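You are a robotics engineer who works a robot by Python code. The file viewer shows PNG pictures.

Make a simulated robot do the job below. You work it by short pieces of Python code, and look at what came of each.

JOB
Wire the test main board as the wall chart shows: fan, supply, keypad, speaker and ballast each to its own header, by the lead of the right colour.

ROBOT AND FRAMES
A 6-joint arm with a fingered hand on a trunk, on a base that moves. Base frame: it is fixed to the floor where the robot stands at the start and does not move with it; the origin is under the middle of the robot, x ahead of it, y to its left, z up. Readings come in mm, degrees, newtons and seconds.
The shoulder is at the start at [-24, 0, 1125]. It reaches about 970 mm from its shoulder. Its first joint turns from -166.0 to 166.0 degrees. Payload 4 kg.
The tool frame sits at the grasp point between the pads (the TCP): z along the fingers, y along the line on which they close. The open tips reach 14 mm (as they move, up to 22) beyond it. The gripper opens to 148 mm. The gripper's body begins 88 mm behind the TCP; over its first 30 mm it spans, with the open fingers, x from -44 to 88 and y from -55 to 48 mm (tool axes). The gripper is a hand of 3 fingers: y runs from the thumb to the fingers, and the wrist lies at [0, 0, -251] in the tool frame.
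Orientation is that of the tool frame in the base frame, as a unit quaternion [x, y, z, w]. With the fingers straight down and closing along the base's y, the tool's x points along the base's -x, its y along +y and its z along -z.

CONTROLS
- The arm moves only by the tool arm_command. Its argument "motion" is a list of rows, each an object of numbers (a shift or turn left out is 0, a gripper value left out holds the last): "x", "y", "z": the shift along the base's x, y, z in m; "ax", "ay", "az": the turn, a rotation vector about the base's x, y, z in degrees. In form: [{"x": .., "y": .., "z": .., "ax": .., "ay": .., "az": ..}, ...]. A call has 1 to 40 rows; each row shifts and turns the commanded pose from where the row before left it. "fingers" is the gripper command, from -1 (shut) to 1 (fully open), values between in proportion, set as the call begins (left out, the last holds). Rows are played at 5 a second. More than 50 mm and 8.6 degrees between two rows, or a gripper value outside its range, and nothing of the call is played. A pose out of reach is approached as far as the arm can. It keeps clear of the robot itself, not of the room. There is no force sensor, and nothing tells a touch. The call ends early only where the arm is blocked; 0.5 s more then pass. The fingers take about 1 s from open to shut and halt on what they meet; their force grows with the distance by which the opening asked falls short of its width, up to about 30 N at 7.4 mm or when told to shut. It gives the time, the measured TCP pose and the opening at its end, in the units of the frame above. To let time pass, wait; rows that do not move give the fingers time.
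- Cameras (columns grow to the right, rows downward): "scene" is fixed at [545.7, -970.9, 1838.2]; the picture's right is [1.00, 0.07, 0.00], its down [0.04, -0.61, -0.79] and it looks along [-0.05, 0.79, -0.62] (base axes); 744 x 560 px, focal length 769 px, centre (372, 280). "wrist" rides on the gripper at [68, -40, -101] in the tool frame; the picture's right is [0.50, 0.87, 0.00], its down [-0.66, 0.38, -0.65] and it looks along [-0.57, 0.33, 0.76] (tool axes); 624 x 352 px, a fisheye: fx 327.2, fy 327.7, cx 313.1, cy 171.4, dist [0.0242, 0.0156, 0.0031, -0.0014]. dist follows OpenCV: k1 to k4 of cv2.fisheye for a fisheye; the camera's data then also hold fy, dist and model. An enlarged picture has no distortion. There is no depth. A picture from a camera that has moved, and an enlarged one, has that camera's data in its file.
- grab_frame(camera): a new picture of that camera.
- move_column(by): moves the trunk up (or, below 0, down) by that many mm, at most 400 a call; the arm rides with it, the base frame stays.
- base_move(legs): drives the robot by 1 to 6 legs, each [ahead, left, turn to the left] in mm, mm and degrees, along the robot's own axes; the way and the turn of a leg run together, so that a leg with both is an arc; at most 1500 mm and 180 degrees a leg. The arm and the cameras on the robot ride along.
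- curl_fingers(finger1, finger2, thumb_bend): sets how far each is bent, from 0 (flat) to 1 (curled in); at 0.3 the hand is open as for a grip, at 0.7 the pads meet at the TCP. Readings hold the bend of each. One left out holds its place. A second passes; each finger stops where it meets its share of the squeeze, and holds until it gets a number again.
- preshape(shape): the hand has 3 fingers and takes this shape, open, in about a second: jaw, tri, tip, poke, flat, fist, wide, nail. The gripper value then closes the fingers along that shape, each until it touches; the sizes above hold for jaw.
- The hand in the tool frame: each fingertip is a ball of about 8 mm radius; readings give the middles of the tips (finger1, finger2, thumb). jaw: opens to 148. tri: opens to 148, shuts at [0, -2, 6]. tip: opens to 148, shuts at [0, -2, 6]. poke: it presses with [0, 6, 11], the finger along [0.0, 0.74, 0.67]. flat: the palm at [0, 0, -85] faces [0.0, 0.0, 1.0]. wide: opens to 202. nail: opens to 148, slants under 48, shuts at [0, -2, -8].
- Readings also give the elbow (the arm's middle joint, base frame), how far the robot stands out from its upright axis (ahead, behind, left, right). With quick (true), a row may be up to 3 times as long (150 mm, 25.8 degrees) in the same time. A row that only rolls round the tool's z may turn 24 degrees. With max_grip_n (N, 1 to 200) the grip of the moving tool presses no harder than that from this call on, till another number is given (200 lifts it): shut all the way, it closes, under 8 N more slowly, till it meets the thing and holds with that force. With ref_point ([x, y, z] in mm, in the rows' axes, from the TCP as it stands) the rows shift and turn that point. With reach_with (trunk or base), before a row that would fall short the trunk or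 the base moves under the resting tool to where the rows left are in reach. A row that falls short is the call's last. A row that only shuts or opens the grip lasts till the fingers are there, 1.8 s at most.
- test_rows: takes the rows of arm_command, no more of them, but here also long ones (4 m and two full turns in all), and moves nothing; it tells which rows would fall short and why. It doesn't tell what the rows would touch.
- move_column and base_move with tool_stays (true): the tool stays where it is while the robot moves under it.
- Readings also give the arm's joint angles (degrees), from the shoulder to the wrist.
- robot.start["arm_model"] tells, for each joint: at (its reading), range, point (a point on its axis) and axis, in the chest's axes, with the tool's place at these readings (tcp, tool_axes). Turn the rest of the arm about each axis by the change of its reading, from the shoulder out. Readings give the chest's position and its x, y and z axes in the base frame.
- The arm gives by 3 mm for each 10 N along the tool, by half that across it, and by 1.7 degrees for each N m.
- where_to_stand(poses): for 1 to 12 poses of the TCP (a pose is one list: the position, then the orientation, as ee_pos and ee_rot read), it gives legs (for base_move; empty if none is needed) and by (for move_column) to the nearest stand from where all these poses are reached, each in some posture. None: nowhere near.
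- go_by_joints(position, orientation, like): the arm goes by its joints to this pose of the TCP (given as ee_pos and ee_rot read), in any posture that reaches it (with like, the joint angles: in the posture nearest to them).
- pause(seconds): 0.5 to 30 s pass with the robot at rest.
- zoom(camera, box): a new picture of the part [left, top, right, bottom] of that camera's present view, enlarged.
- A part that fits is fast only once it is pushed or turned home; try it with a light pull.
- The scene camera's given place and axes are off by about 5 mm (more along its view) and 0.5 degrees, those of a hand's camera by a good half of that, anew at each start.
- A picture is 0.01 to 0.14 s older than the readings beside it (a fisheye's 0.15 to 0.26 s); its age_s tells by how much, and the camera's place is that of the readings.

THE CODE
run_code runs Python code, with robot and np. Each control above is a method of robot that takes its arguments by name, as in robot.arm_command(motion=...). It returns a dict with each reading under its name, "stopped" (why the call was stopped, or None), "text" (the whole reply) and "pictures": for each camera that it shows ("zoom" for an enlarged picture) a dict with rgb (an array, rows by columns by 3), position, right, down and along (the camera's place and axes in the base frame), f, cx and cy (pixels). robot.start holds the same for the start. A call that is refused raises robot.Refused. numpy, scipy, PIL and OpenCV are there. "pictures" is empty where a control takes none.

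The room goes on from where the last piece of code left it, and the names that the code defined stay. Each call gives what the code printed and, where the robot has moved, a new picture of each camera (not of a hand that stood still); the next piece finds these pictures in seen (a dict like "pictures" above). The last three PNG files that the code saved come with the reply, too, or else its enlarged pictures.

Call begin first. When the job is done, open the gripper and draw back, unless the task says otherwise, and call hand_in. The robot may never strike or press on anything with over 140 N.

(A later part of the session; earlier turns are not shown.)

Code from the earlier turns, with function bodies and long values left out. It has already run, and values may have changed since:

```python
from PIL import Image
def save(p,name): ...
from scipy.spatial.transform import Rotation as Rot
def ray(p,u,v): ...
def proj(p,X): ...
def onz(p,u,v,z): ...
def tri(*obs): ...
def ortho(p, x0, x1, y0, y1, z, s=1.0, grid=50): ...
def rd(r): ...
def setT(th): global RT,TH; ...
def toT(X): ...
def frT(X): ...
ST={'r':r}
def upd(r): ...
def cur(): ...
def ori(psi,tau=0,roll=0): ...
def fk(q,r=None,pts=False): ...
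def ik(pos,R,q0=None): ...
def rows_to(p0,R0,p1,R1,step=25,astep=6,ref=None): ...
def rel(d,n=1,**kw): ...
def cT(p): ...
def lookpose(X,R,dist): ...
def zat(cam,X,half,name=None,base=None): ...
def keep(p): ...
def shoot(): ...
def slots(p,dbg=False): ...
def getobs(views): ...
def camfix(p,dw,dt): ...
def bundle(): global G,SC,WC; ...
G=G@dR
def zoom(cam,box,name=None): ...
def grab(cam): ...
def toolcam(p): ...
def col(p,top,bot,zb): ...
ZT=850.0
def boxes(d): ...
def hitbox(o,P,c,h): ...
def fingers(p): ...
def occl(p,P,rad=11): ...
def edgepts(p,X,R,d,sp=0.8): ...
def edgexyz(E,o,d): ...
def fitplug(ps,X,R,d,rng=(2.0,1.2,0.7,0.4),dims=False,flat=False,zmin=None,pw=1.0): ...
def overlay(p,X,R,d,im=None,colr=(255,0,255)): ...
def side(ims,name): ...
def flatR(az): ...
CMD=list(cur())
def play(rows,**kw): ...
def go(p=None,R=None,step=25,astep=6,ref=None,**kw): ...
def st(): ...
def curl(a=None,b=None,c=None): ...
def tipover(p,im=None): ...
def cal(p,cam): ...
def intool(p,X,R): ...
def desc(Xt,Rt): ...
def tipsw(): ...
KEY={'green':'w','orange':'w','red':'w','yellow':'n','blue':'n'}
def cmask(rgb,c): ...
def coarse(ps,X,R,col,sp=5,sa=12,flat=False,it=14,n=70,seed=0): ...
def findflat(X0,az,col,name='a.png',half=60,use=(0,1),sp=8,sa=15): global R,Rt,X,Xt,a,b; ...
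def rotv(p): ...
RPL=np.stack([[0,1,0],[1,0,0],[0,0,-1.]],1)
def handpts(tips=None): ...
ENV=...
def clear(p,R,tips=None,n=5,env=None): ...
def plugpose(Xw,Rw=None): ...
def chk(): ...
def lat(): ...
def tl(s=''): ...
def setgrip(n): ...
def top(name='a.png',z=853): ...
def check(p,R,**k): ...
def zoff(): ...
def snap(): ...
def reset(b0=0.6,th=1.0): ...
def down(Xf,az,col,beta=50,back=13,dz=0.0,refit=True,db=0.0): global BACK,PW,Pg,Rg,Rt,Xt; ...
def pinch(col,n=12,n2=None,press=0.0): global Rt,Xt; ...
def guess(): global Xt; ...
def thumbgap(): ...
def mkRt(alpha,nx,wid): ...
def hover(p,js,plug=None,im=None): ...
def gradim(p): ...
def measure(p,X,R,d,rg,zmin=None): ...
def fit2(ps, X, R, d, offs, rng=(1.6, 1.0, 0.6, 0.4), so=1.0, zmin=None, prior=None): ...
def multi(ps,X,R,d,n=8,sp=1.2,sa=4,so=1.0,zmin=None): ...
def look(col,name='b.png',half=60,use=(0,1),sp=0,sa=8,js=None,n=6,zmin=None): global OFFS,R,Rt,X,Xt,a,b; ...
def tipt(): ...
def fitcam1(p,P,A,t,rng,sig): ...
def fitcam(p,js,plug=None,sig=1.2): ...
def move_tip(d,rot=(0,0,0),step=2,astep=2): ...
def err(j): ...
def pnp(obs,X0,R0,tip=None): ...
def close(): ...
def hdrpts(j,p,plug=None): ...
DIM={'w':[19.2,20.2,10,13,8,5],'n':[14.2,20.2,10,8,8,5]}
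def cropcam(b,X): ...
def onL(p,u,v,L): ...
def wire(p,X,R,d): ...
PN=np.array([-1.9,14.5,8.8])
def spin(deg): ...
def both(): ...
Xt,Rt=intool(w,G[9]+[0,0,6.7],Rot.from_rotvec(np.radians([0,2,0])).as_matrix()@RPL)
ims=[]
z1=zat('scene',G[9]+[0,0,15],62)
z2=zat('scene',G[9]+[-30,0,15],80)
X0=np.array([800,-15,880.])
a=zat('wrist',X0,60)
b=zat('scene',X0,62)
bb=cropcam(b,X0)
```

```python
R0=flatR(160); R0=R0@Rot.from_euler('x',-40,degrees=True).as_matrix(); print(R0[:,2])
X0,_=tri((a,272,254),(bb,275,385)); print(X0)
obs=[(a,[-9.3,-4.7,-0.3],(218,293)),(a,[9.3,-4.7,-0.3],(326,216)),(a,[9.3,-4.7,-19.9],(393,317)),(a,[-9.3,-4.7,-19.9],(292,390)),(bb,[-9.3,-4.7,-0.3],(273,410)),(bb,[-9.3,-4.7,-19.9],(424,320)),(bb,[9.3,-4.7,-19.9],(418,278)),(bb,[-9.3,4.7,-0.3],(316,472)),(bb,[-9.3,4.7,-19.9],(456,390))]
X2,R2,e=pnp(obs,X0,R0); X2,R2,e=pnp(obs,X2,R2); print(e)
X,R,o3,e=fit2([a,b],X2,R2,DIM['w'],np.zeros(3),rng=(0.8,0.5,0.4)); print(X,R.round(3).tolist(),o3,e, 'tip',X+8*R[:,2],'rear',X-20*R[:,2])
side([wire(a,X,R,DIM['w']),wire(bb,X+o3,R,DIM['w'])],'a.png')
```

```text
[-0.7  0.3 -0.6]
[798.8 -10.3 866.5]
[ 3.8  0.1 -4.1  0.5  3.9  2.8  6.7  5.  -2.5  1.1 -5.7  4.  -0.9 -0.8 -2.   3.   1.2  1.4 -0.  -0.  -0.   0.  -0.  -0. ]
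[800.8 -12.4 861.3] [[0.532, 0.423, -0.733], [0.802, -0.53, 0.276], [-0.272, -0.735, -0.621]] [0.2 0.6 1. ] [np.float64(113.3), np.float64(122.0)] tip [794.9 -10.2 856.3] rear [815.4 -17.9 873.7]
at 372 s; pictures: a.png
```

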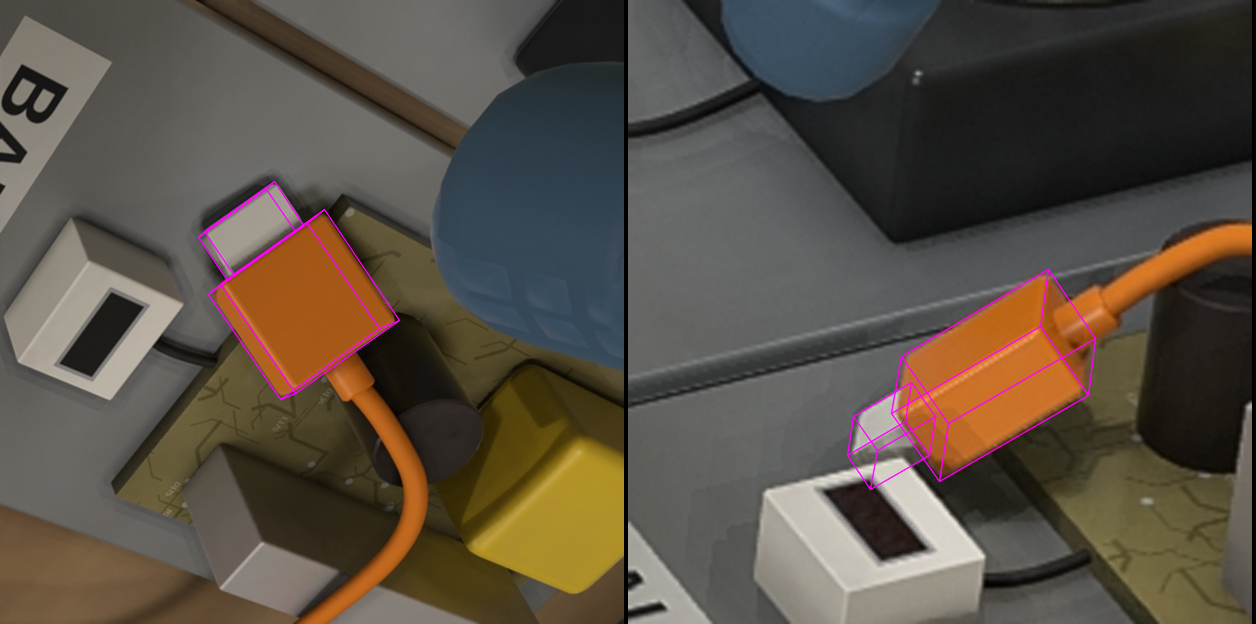

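```python
go([640,-10,960],ori(-150,0),step=20); go([600,-20,925],ori(-105,0),step=20); st()
s=grab('scene'); X0=onz(s,421,298,855); print(X0)
Xf,az=findflat(X0,165,'orange',use=(0,),sp=6,sa=12)
```

```text
t 375.5 p [600.5 -18.1 924. ] -cmd [ 0.5  1.9 -1. ] [ 0.2 -0.4  0.4] q [9.0, 7.6, 0.0, 83.6, 2.5, 75.0, -85.2] tips [[45.4, 26.0, 6.1], [-45.2, 25.6, 5.8], [-0.3, -53.1, 5.5]] [0.46, 0.46, 0.46]
[615.7 -22.9 855. ]
flat [613.8 -24.6 854.5] az 168.4 (190, 0.038)
at 376 s; pictures: scene, wrist, a.png
```

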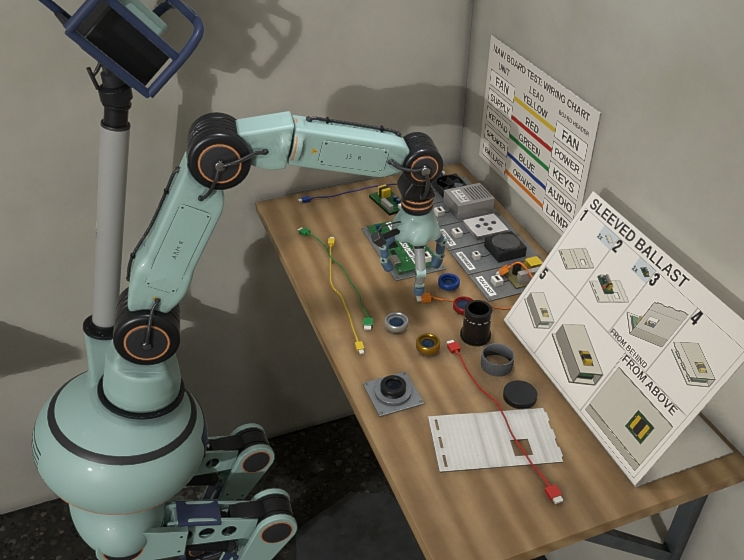

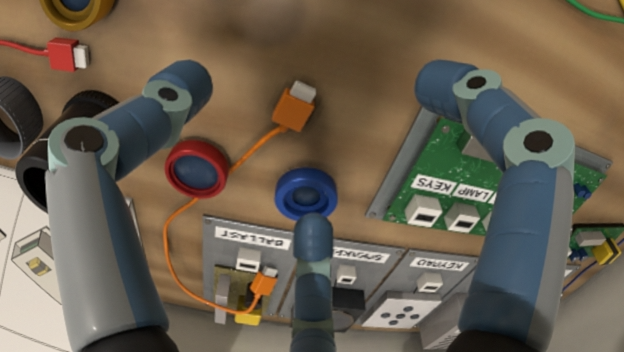

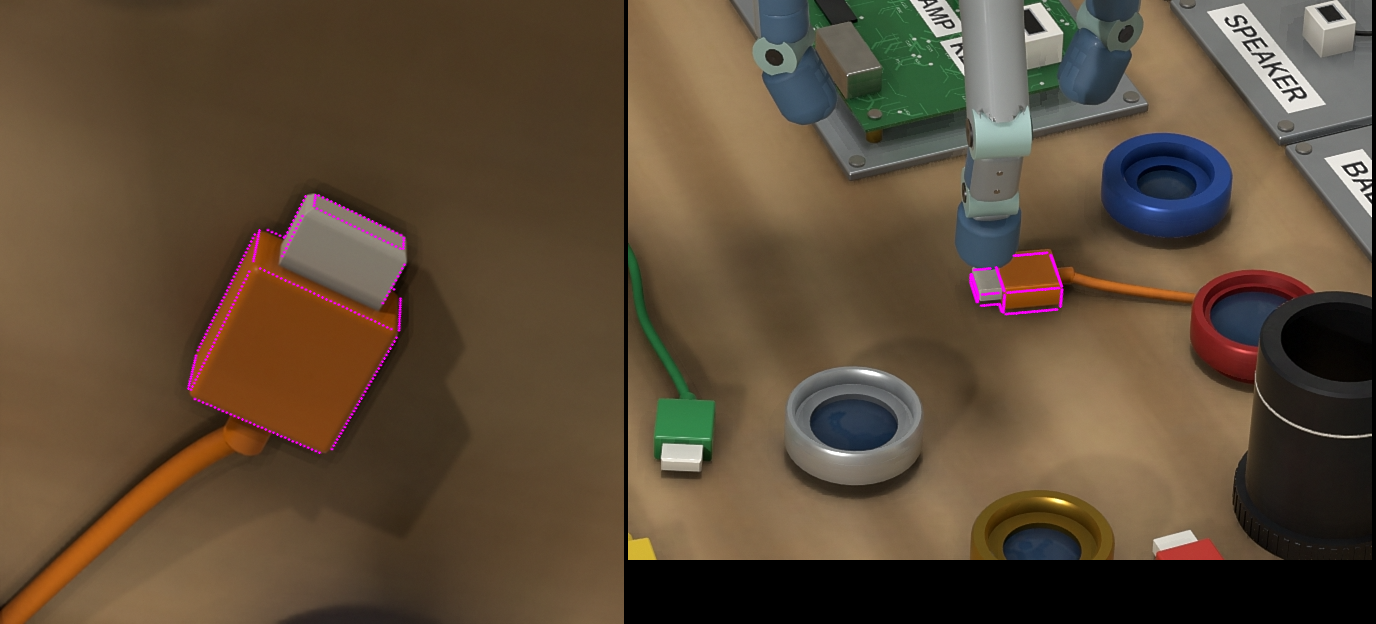

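```python
def grab3(Xf,az,col,side_=1,n=30,z=864.6):
    global Xt,Rt
    Rg=ori(az+90*side_,0); hw=DIM[KEY[col]][0]/2; C=Xf-10*flatR(az)[:,2]; p=C+Rg[:,1]*(hw-3.5); p[2]=z
    play([{}]*2,fingers=-0.4); print(ik(p,Rg),clear(p,Rg))
    go(p+[0,0,25],Rg,step=12); o=zoff(); go(p+[0,0,6],Rg,step=8); o=(o+zoff())/2; go(p-[0,0,0.8*o],Rg,step=4); tl('down')
    Xt,Rt=intool(grab('wrist'),Xf,flatR(az))
    play([{}]*8,fingers=-1,max_grip_n=n); tl('shut')
grab3(Xf,az,'orange',n=10)
ims=[snap()]
for n in (20,30):
    play([{}]*5,max_grip_n=n); tl(str(n)); ims.append(snap())
rel([0,0,15],4); tl(); ims.append(snap()); side(ims,'a.png')
look('orange',n=3,use=(0,))
```

```text
(array([  8.3,  13.6,   0. ,  84.3,   2.1,  68.5, -87.6]), np.True_) [('f2.0', 'bring', -3.7), ('f1.0', 'table', -1.5), ('f3.0', 'table', -0.9), ('f2.0', 'table', -0.7), ('f2.1', 'bring', -0.6)]
down 860.0 [ 0.4  0.9 -0.9] [[25.8, 15.0, 6.1], [-26.5, 14.8, 6.6], [-0.1, -30.1, 5.3]] zw [859.  858.7] lat [-0.1, 0.4]
shut 860.0 [ 0.3  1.4 -2.1] [[16.1, 9.5, 5.0], [-15.1, 8.7, 4.4], [-0.2, -16.7, 4.8]] zw [858.9 859.5] lat [-0.2, 0.0]
20 860.0 [ 0.4  1.5 -2.2] [[16.1, 9.2, 5.2], [-14.1, 7.3, 4.9], [0.1, -15.7, 5.2]] zw [858.6 859. ] lat [0.1, 0.7]
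30 860.0 [ 0.5  1.5 -2.2] [[16.1, 9.2, 5.2], [-14.3, 7.0, 4.0], [-0.4, -15.2, 4.8]] zw [858.6 859.9] lat [0.1, 1.1]
 875.0 [ 1.2  1.3 -2.7] [[16.1, 9.2, 5.2], [-14.3, 7.0, 4.0], [-0.4, -15.2, 4.8]] zw [873.1 874.4] lat [0.1, 1.1]
plug [614.4 -23.4 870.3] nose [-0.974, 0.184, -0.13] wid [0.211, 0.945, -0.251] offs [0. 0. 0.] [np.float64(31.3)]
plug in tool [10.1 -7.3  8.2] alpha 7.1 nose x 82.5 width [-0.018, 0.966, 0.257]
  tip in plug [15.  -7.9  5.3]
  tip in plug [ 13.1  -4.5 -24.9]
  tip in plug [ -8.4   0.2 -10.7]
at 385 s; pictures: scene, wrist, a.png, b.png
```

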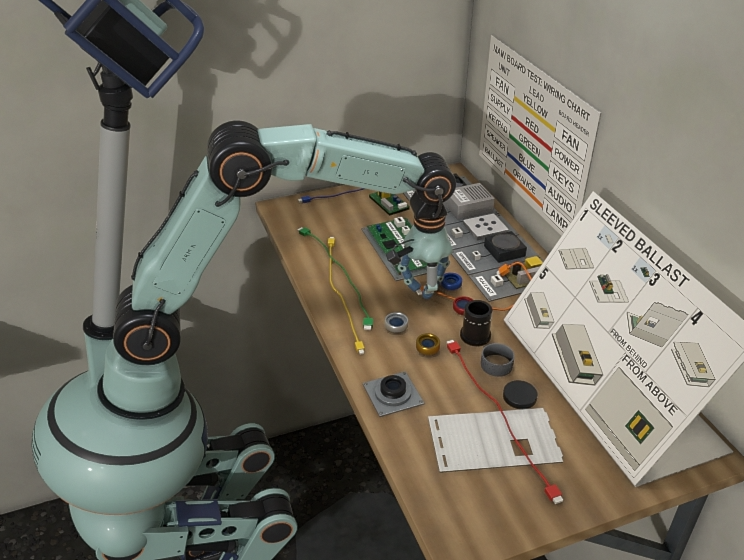

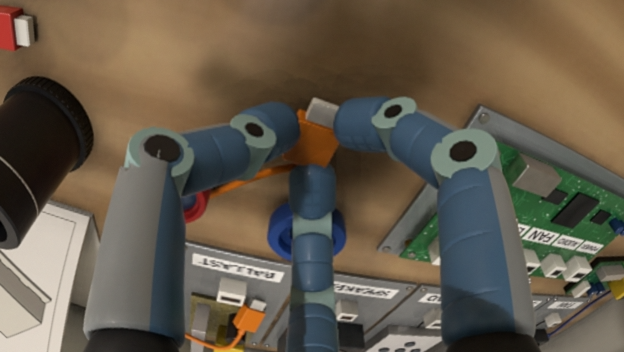

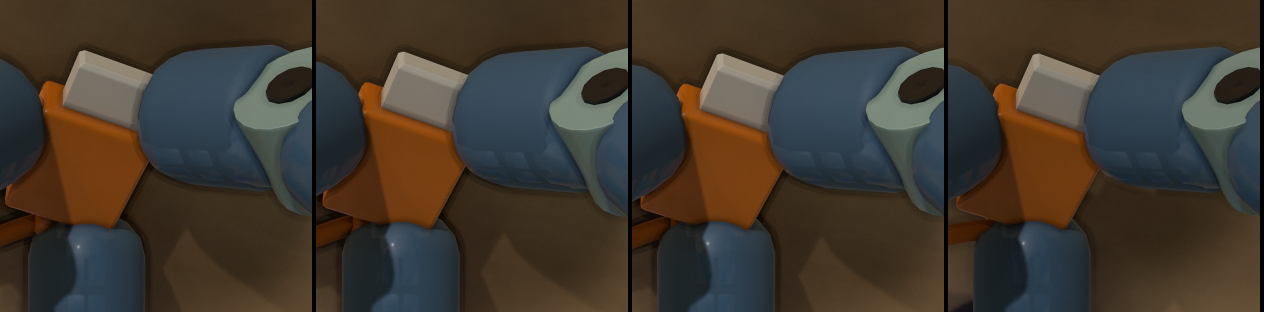

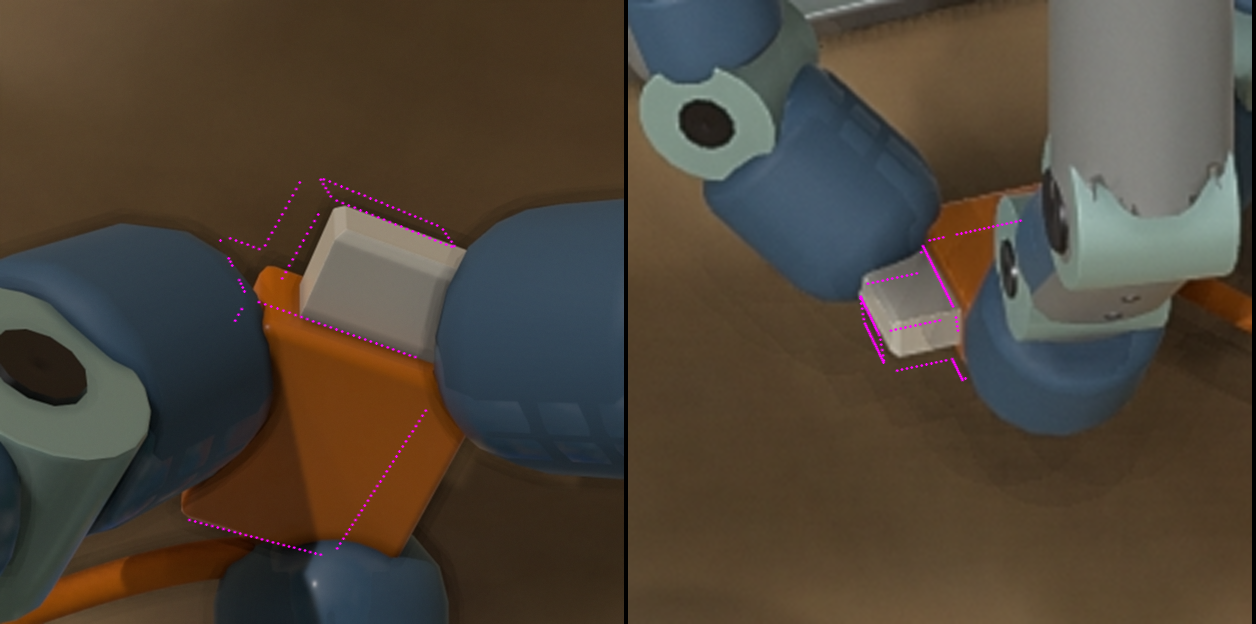

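```python
def column(by,**k):
    p0,R0=cur(); r=upd(robot.move_column(by=by,**k)); p1,R1=cur()
    if not k.get('tool_stays'): CMD[:]=[p1,R1]
    print('column',r['stopped'],r['trunk travel left (down, up)'],p1); return r
go([660,-20,960],step=15); go([700,-15,1050],step=15); tl()
column(130); s1=zoom('scene',[330,60,600,340]); column(120); s2=zoom('scene',[330,40,600,320]); side([s1['rgb'],s2['rgb']],'a.png'); st()
```

```text
1044.0 [ -7.6   1.2 -17.5] [[16.1, 9.2, 5.2], [-14.3, 7.0, 4.0], [-0.4, -15.2, 4.8]] zw [1027.3 1028.6] lat [0.1, 1.1]
column None [-58.0, 258.0] [ 692.1  -12.8 1044.3]
column None [-74.0, 243.0] [ 691.5  -14.8 1060.1]
t 391.0 p [ 691.5  -14.8 1060.1] -cmd [0. 0. 0.] [0. 0. 0.] q [7.1, 37.9, 0.0, 13.3, 1.9, 115.1, -84.9] tips [[16.1, 9.2, 5.2], [-14.5, 6.5, 3.6], [-0.3, -14.6, 4.0]] [0.65, 0.67, 0.65]
at 391 s; pictures: scene, wrist, a.png
```

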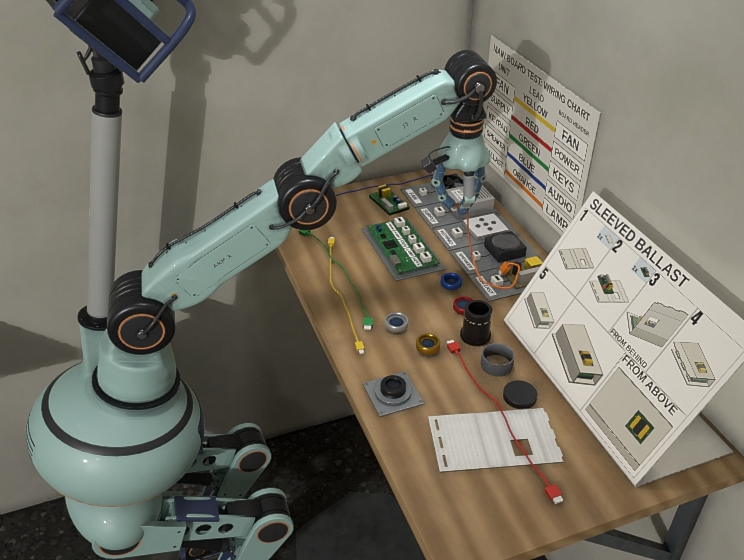

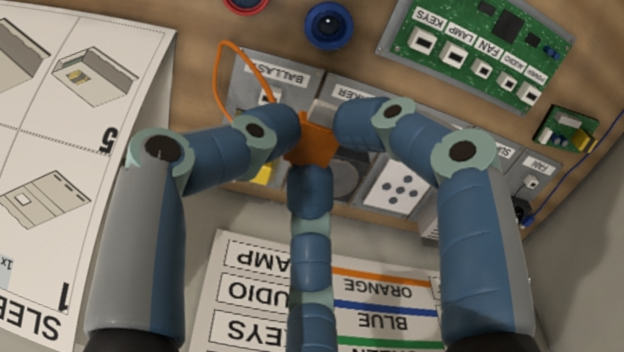

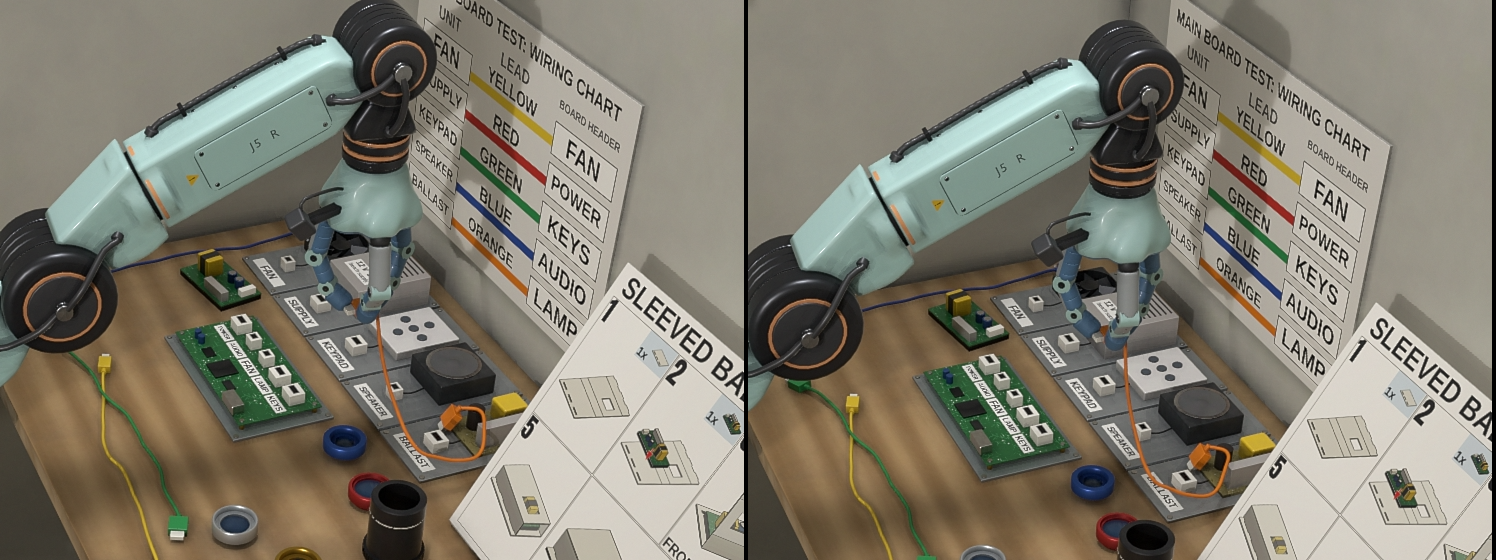

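```python
import inspect
r=robot.grab_frame(camera='scene')
print(r['text'])
names=[k for k,v in globals().items() if callable(v) and getattr(v,'__module__',None)==globals().get('__name__')]
print(names)
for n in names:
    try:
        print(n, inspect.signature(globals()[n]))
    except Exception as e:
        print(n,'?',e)
from PIL import Image
Image.fromarray(r['pictures']['scene']['rgb']).save('scene_now.png')
r=robot.grab_frame(camera='wrist')
Image.fromarray(r['pictures']['wrist']['rgb']).save('wrist_now.png')
```

```text
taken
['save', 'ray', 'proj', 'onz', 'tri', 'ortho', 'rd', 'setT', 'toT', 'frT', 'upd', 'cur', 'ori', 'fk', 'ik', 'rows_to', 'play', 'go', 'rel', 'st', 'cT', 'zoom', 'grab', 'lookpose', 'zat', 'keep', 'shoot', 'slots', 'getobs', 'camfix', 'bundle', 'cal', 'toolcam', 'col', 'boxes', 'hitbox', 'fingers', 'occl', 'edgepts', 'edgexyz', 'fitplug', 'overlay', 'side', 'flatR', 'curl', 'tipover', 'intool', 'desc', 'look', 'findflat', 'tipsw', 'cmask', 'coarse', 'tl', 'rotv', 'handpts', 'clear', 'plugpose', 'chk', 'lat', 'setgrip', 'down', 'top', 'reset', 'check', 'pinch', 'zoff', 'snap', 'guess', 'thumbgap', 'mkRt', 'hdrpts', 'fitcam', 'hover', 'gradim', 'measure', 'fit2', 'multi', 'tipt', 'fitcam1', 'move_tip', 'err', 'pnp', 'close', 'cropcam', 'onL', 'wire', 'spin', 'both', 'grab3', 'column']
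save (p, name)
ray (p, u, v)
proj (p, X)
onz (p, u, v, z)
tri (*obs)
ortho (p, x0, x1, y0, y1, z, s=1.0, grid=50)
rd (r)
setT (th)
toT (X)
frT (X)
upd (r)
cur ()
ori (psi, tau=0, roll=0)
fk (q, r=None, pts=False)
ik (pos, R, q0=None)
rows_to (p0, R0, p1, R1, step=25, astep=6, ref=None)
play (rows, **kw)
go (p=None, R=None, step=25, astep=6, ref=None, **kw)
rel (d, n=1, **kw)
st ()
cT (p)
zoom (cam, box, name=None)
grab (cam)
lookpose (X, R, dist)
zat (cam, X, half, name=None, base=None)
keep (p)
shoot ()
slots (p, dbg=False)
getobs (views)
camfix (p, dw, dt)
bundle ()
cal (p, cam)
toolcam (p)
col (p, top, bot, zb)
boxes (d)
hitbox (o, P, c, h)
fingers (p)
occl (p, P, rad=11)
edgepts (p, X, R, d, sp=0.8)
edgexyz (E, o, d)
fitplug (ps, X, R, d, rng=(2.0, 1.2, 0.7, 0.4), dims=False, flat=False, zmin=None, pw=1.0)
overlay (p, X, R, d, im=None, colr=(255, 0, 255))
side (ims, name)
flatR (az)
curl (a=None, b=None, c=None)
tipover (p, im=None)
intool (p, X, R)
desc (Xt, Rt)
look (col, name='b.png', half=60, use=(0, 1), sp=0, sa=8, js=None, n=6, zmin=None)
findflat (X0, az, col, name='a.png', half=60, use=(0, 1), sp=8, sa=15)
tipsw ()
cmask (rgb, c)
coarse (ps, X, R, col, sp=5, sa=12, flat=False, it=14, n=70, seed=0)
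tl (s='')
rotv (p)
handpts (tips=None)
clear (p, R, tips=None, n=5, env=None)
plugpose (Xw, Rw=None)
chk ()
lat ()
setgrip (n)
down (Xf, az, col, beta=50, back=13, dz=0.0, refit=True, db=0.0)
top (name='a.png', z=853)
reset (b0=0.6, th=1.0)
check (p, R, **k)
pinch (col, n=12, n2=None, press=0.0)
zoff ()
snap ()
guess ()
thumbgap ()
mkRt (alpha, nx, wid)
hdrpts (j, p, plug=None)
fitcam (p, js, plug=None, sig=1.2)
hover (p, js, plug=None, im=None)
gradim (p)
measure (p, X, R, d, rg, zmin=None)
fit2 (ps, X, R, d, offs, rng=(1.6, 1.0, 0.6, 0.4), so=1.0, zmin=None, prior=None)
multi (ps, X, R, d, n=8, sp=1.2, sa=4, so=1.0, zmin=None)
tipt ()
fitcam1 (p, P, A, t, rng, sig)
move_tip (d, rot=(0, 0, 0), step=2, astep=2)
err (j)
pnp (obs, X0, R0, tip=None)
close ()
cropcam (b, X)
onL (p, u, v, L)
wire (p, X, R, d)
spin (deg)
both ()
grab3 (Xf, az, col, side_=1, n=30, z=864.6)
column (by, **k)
at 391 s; pictures: scene_now.png, wrist_now.png
```

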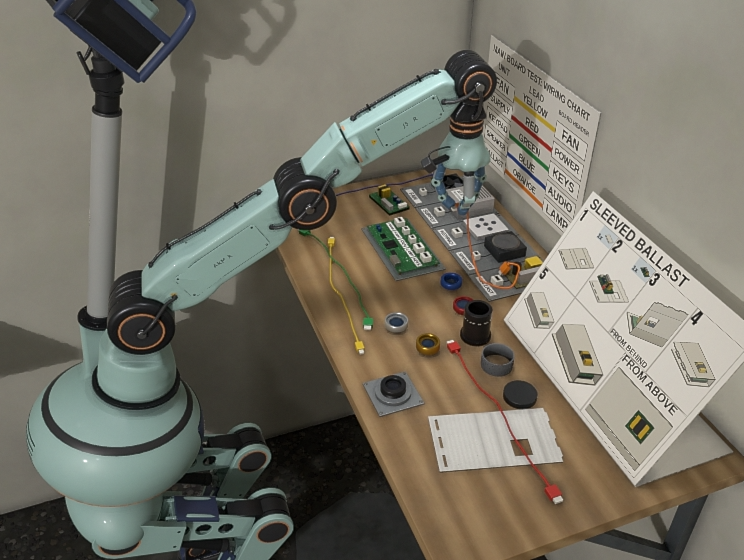

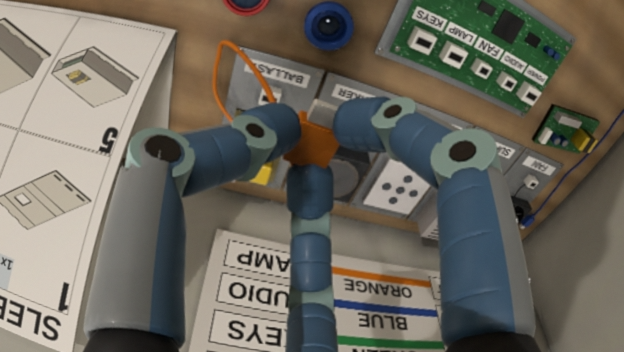

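```python
import inspect
import time
for j in robot.start['arm_model']['joints'] if 'joints' in robot.start['arm_model'] else [robot.start['arm_model']]: print(j)
p,R_=cur(); CMD[:]=[p,R_]
go(p+[-45,0,-10],R_,step=12); st()
column(200,tool_stays=True); st()
print(ST['r']['chest position'])
for z in (1100,1150,1200,1250):
    for D_ in (600,650,700): print(D_,z,ik(np.array([D_,-15,z]),CMD[1]))
```

```text
{'at': [5.41, -8.79, 0.0, 109.67, 0.75, 71.56, -95.6], 'range': [[-164.0, 164.0], [-84.0, 118.0], [0.0, 0.0], [2.0, 147.0], [-164.0, 164.0], [-115.0, 115.0], [-172.0, 172.0]], 'point': [[30.0, 0.0, -167.5], [30.0, 0.0, 0.0], [12.9, 1.6, 111.0], [10.4, 1.9, 375.8], [125.7, -9.1, 392.3], [355.5, -30.8, 347.9], [364.7, -30.8, 278.6]], 'axis': [[0.0, 0.0, -1.0], [0.0942, 0.9956, 0.0], [0.0, 0.0, 0.0], [0.0942, 0.9956, 0.0], [0.9777, -0.0925, -0.1887], [0.0967, 0.9952, 0.0129], [0.1323, 0.0, -0.9912]], 'slides': [False, False, False, False, False, False, False], 'tcp': [388.6, -30.8, 99.5], 'tool_axes': [[-0.9912, 0.0, -0.1323], [0.0, 1.0, 0.0], [0.1323, 0.0, -0.9912]]}
t 392.2 p [ 645.1  -13.4 1048.5] -cmd [-1.4  1.5 -1.6] [0. 0. 0.] q [7.7, 17.9, 0.0, 52.3, 1.9, 96.1, -86.1] tips [[16.1, 9.2, 5.2], [-14.5, 6.5, 3.6], [-0.3, -14.6, 4.0]] [0.65, 0.67, 0.65]
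column None [-274.0, 43.0] [ 644.7  -14.1 1047.1]
t 396.2 p [ 644.7  -14.1 1047.1] -cmd [-1.9  0.8 -3. ] [0. 0. 0.] q [6.7, 25.4, 0.0, 83.3, 1.1, 63.1, -86.0] tips [[16.1, 9.2, 5.2], [-14.7, 5.8, 4.7], [-0.3, -14.6, 4.0]] [0.66, 0.67, 0.65]
[26.6, 70.1, 1127.1]
600 1100 (array([  7.6,  16.1,   0. ,  89.3,   1.1,  66.4, -86.7]), np.True_)
650 1100 (array([  6.8,  23.9,   0. ,  76.8,   1. ,  71.2, -85.9]), np.True_)
700 1100 (array([  6.2,  32.8,   0. ,  61.4,   0.8,  77.7, -85.1]), np.True_)
600 1150 (array([  7.7,  14.4,   0. ,  83.5,   1.1,  74. , -86.7]), np.True_)
650 1150 (array([  6.9,  22.6,   0. ,  70.5,   0.9,  78.7, -85.8]), np.True_)
700 1150 (array([  6.3,  32.5,   0. ,  53.6,   0.8,  85.7, -85.1]), np.True_)
600 1200 (array([  7.8,  13.6,   0. ,  76.4,   1.1,  81.9, -86.6]), np.True_)
650 1200 (array([  7. ,  22.6,   0. ,  62.3,   0.9,  86.9, -85.8]), np.True_)
700 1200 (array([  6.4,  34.2,   0. ,  42.3,   0.8,  95.4, -85. ]), np.True_)
600 1250 (array([  7.9,  14.1,   0. ,  67.5,   1.1,  90.3, -86.6]), np.True_)
650 1250 (array([  7.1,  24.2,   0. ,  51.4,   0.9,  96.3, -85.7]), np.True_)
700 1250 (array([  6.4,  44. ,   0. ,  14.5,   0.9, 113.3, -84.8]), np.True_)
at 396 s; pictures: scene, wrist
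```

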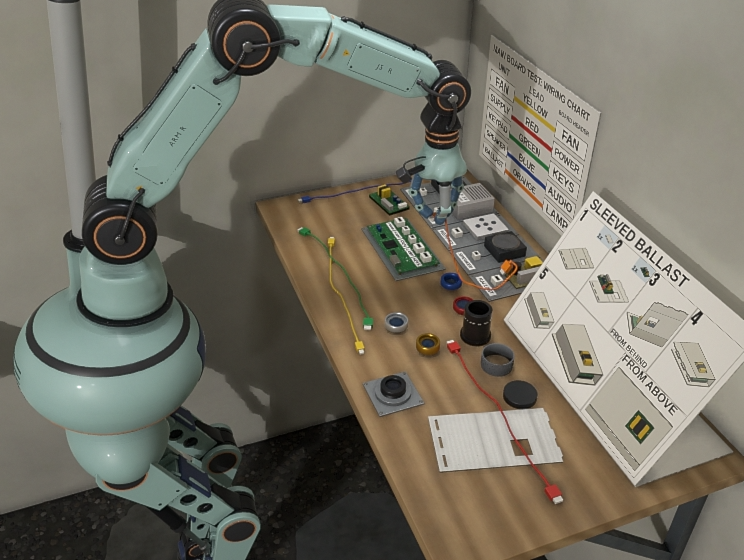

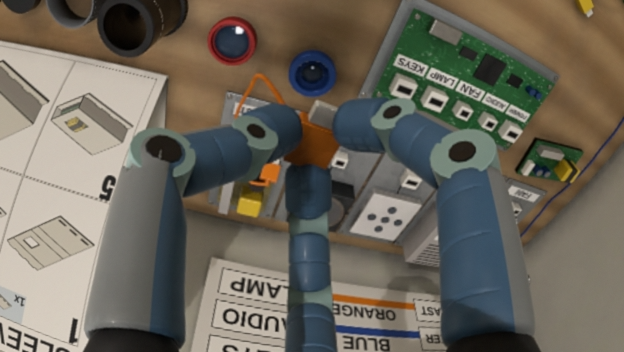

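```python
go(np.array([700,-15,1130.]),CMD[1],step=12); 
go(np.array([690,-15,1230.]),CMD[1],step=10); st()
a=zat('scene',np.array([760,-15,920.]),120)
print(ik(np.array([655,-15,1295.]),CMD[1]))
go(np.array([660,-15,1290.]),CMD[1],step=8); upd(robot.pause(seconds=2)); st()
b=zat('scene',np.array([690,-15,940.]),120)
side([a['rgb'],b['rgb']],'a.png')
```

```text
t 401.3 p [ 689.5  -15.  1229.3] -cmd [-0.5  0.  -0.7] [0. 0. 0.] q [6.5, 32.6, 0.0, 40.4, 1.0, 98.8, -85.1] tips [[14.1, 9.5, 4.7], [-15.3, 5.5, 3.8], [0.1, -12.9, 4.2]] [0.66, 0.67, 0.65]
(array([  7.1,  29.9,   0. ,  33.5,   1. , 108.4, -85.5]), np.True_)
t 407.4 p [ 660.7  -13.9 1288.9] -cmd [ 0.7  1.1 -1.1] [0. 0. 0.] q [7.0, 30.5, 0.0, 33.6, 1.1, 107.7, -85.4] tips [[14.1, 9.5, 4.7], [-15.3, 5.5, 3.8], [0.1, -13.4, 3.7]] [0.66, 0.67, 0.65]
at 407 s; pictures: scene, wrist, a.png
```

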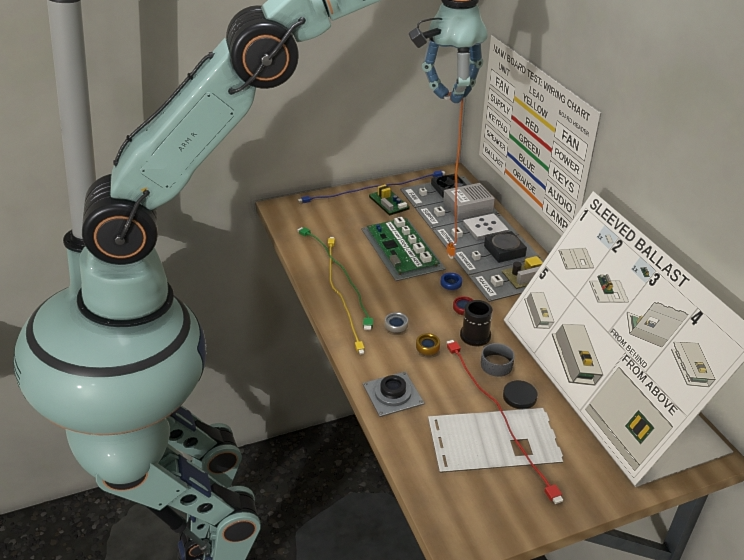

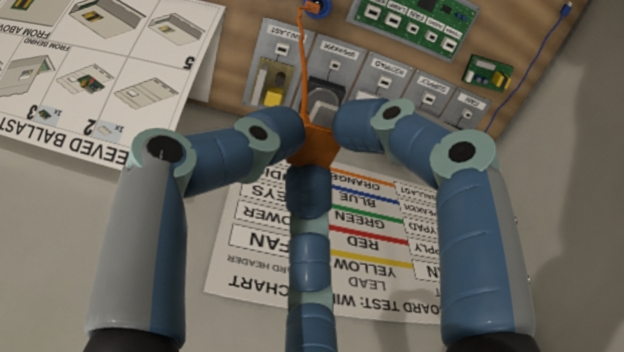

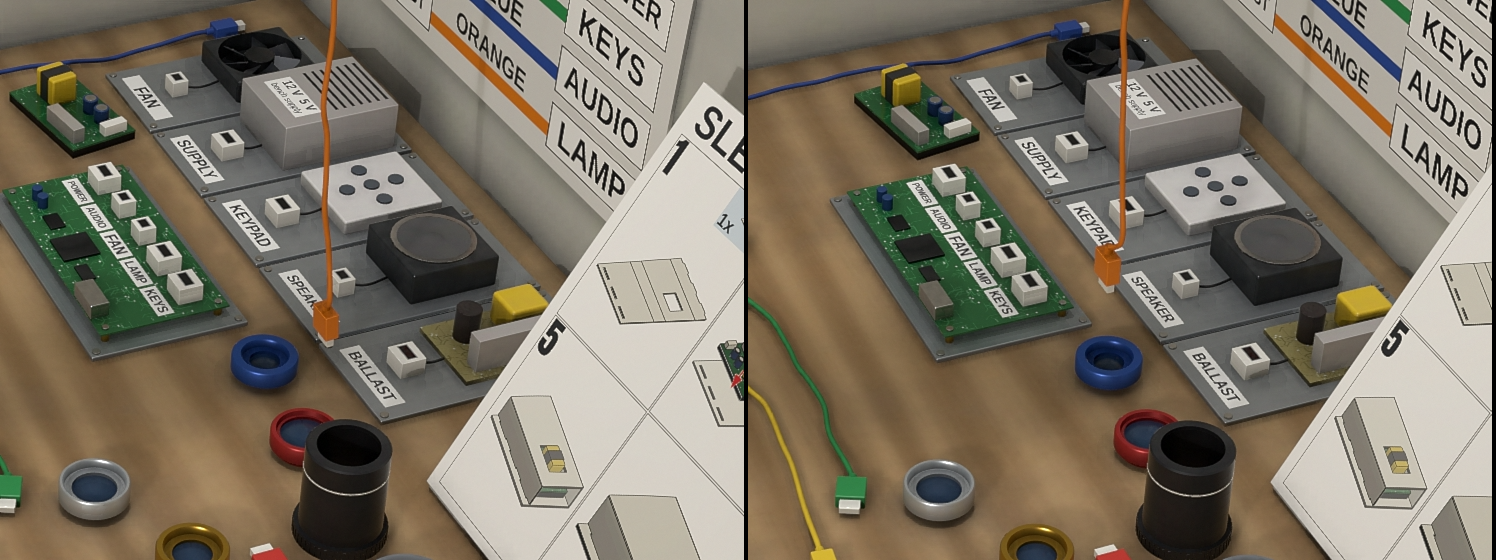

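```python
Rl=ori(180,0)
go(np.array([560,5,1290.]),Rl,step=10,astep=5); upd(robot.pause(seconds=2)); 
go(np.array([560,5,1218.]),Rl,step=10); 
a=zat('scene',np.array([560,20,880.]),100)
# sweep along an arc
for th in np.linspace(5,88,12):
    rad=350 if th<60 else 345
    pp=np.array([560,5+rad*np.sin(np.radians(th)),865+rad*np.cos(np.radians(th))])
    if pp[2]<900: pp[2]=900
    go(pp,Rl,step=15)
st()
b=zat('scene',np.array([560,170,860.]),200)
side([a['rgb'],b['rgb']],'a.png')
```

```text
t 431.8 p [560.2 352.4 898.3] -cmd [ 0.2  2.6 -1.7] [0.2 0.1 0.1] q [-33.0, 38.0, 0.0, 90.2, -5.6, 45.5, 36.3] tips [[8.3, 13.3, 4.7], [0.0, 3.4, -2.1], [-0.8, -8.9, 1.4]] [0.68, 0.75, 0.66]
at 432 s; pictures: scene, wrist, a.png
```

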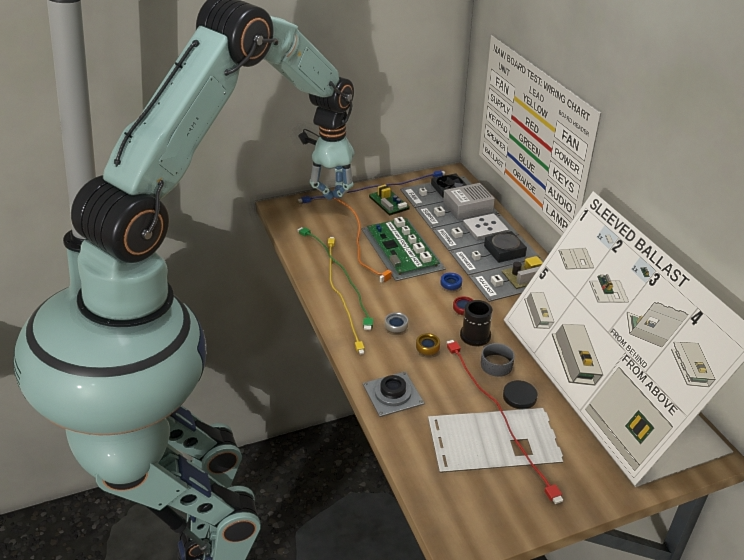

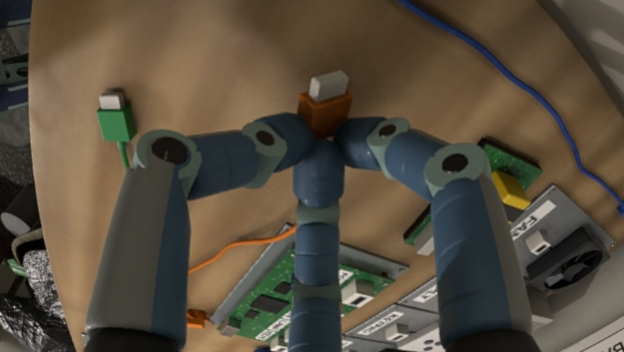

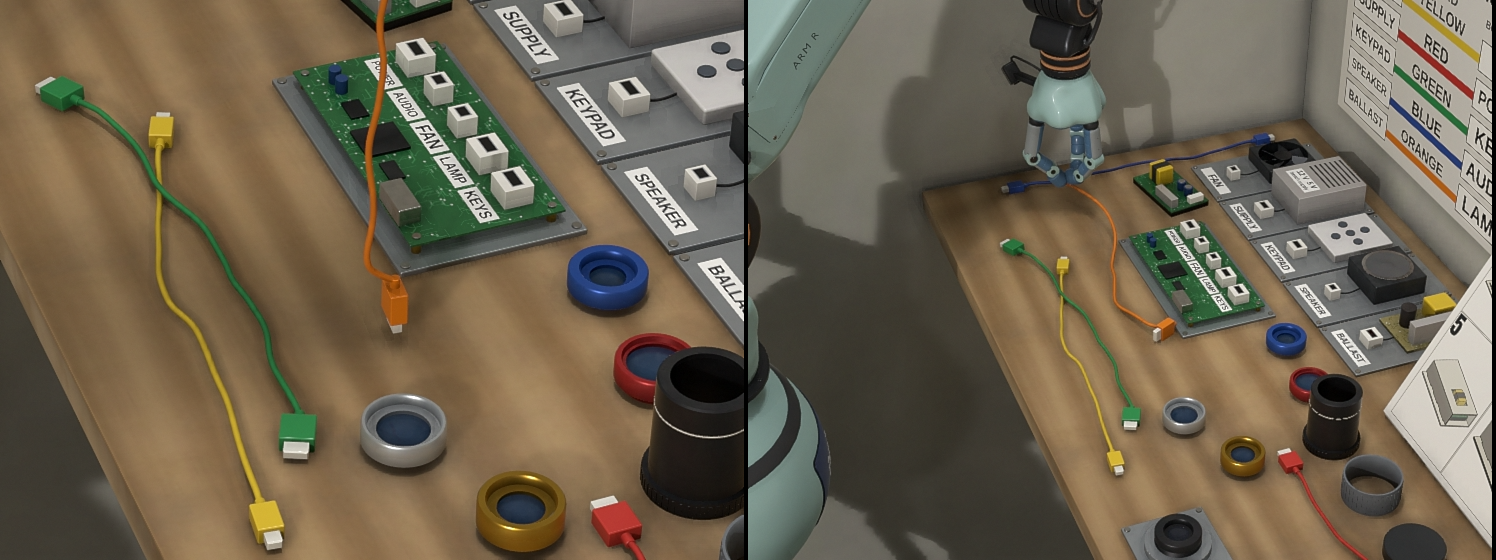

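```python
go(np.array([555,352,864.]),Rl,step=8); 
play([{}]*5,fingers=-0.6); st()
go(np.array([555,340,935.]),Rl,step=12)
top('a.png')
b=zat('scene',np.array([560,60,860.]),45); c=zat('scene',np.array([560,365,860.]),45)
side([b['rgb'],c['rgb']],'b.png')
print(DIM,KEY,PN,RPL,ENV,ZT)
```

```text
t 436.5 p [555.9 352.5 866.9] -cmd [0.9 0.5 2.9] [-0.3 -0.6  0.2] q [-33.3, 40.7, 0.0, 91.3, -7.2, 41.5, 38.0] tips [[20.6, 10.9, 6.9], [-22.2, 13.2, 7.2], [0.6, -22.7, 5.9]] [0.62, 0.6, 0.62]
{'w': [19.2, 20.2, 10, 13, 8, 5], 'n': [14.2, 20.2, 10, 8, 8, 5]} {'green': 'w', 'orange': 'w', 'red': 'w', 'yellow': 'n', 'blue': 'n'} [-1.9 14.5  8.8] [[ 0.  1.  0.]
 [ 1.  0.  0.]
 [ 0.  0. -1.]] {'table': (386, 930, -560, 462, 850), 'pcb': (603, 698, 62, 250, 862), 'usb': (598, 618, 80, 110, 875), 'caps': (615, 632, 210, 240, 875), 'hdrs': (663, 682, 72, 238, 877.5), 'plates': (742, 915, -78, 390, 853), 'supply': (813, 902, 213, 287, 889), 'speaker': (823, 892, 30, 92, 885), 'keypad': (817, 902, 118, 192, 865), 'fan': (823, 890, 312, 378, 874), 'ballast': (813, 900, -62, -4, 885), 'bring': (666, 714, -14, 34, 866), 'rring': (660, 708, -100, -52, 866), 'tube': (640, 698, -190, -132, 928), 'silver': (514, 562, -100, -52, 866), 'gold': (546, 596, -178, -128, 868), 'mount': (420, 505, -288, -200, 885), 'wallL': (0, 1000, 462, 600, 3000), 'wallB': (930, 1100, -600, 600, 3000), 'sign': (742, 930, -560, -135, 1130), 'sfan': (774, 792, np.float64(333.91394687548734), np.float64(353.91394687548734), 868), 'ssupply': (774, 792, np.float64(239.34959233804636), np.float64(259.34959233804636), 868), 'skeypad': (774, 792, np.float64(145.07017414431294), np.float64(165.07017414431294), 868), 'sspeaker': (774, 792, np.float64(51.01568995219856), np.float64(71.01568995219856), 868), 'sballast': (774, 792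, np.float64(-43.20323292462964), np.float64(-23.20323292462964), 868), 'lpcb': (655, 730, 285, 398, 859), 'ltraf': (670, 710, 350, 388, 886), 'lblock': (660, 690, 295, 345, 874), 'lcaps': (690, 720, 290, 345, 876)} 850.0
at 439 s; pictures: scene, wrist, a.png, b.png
```

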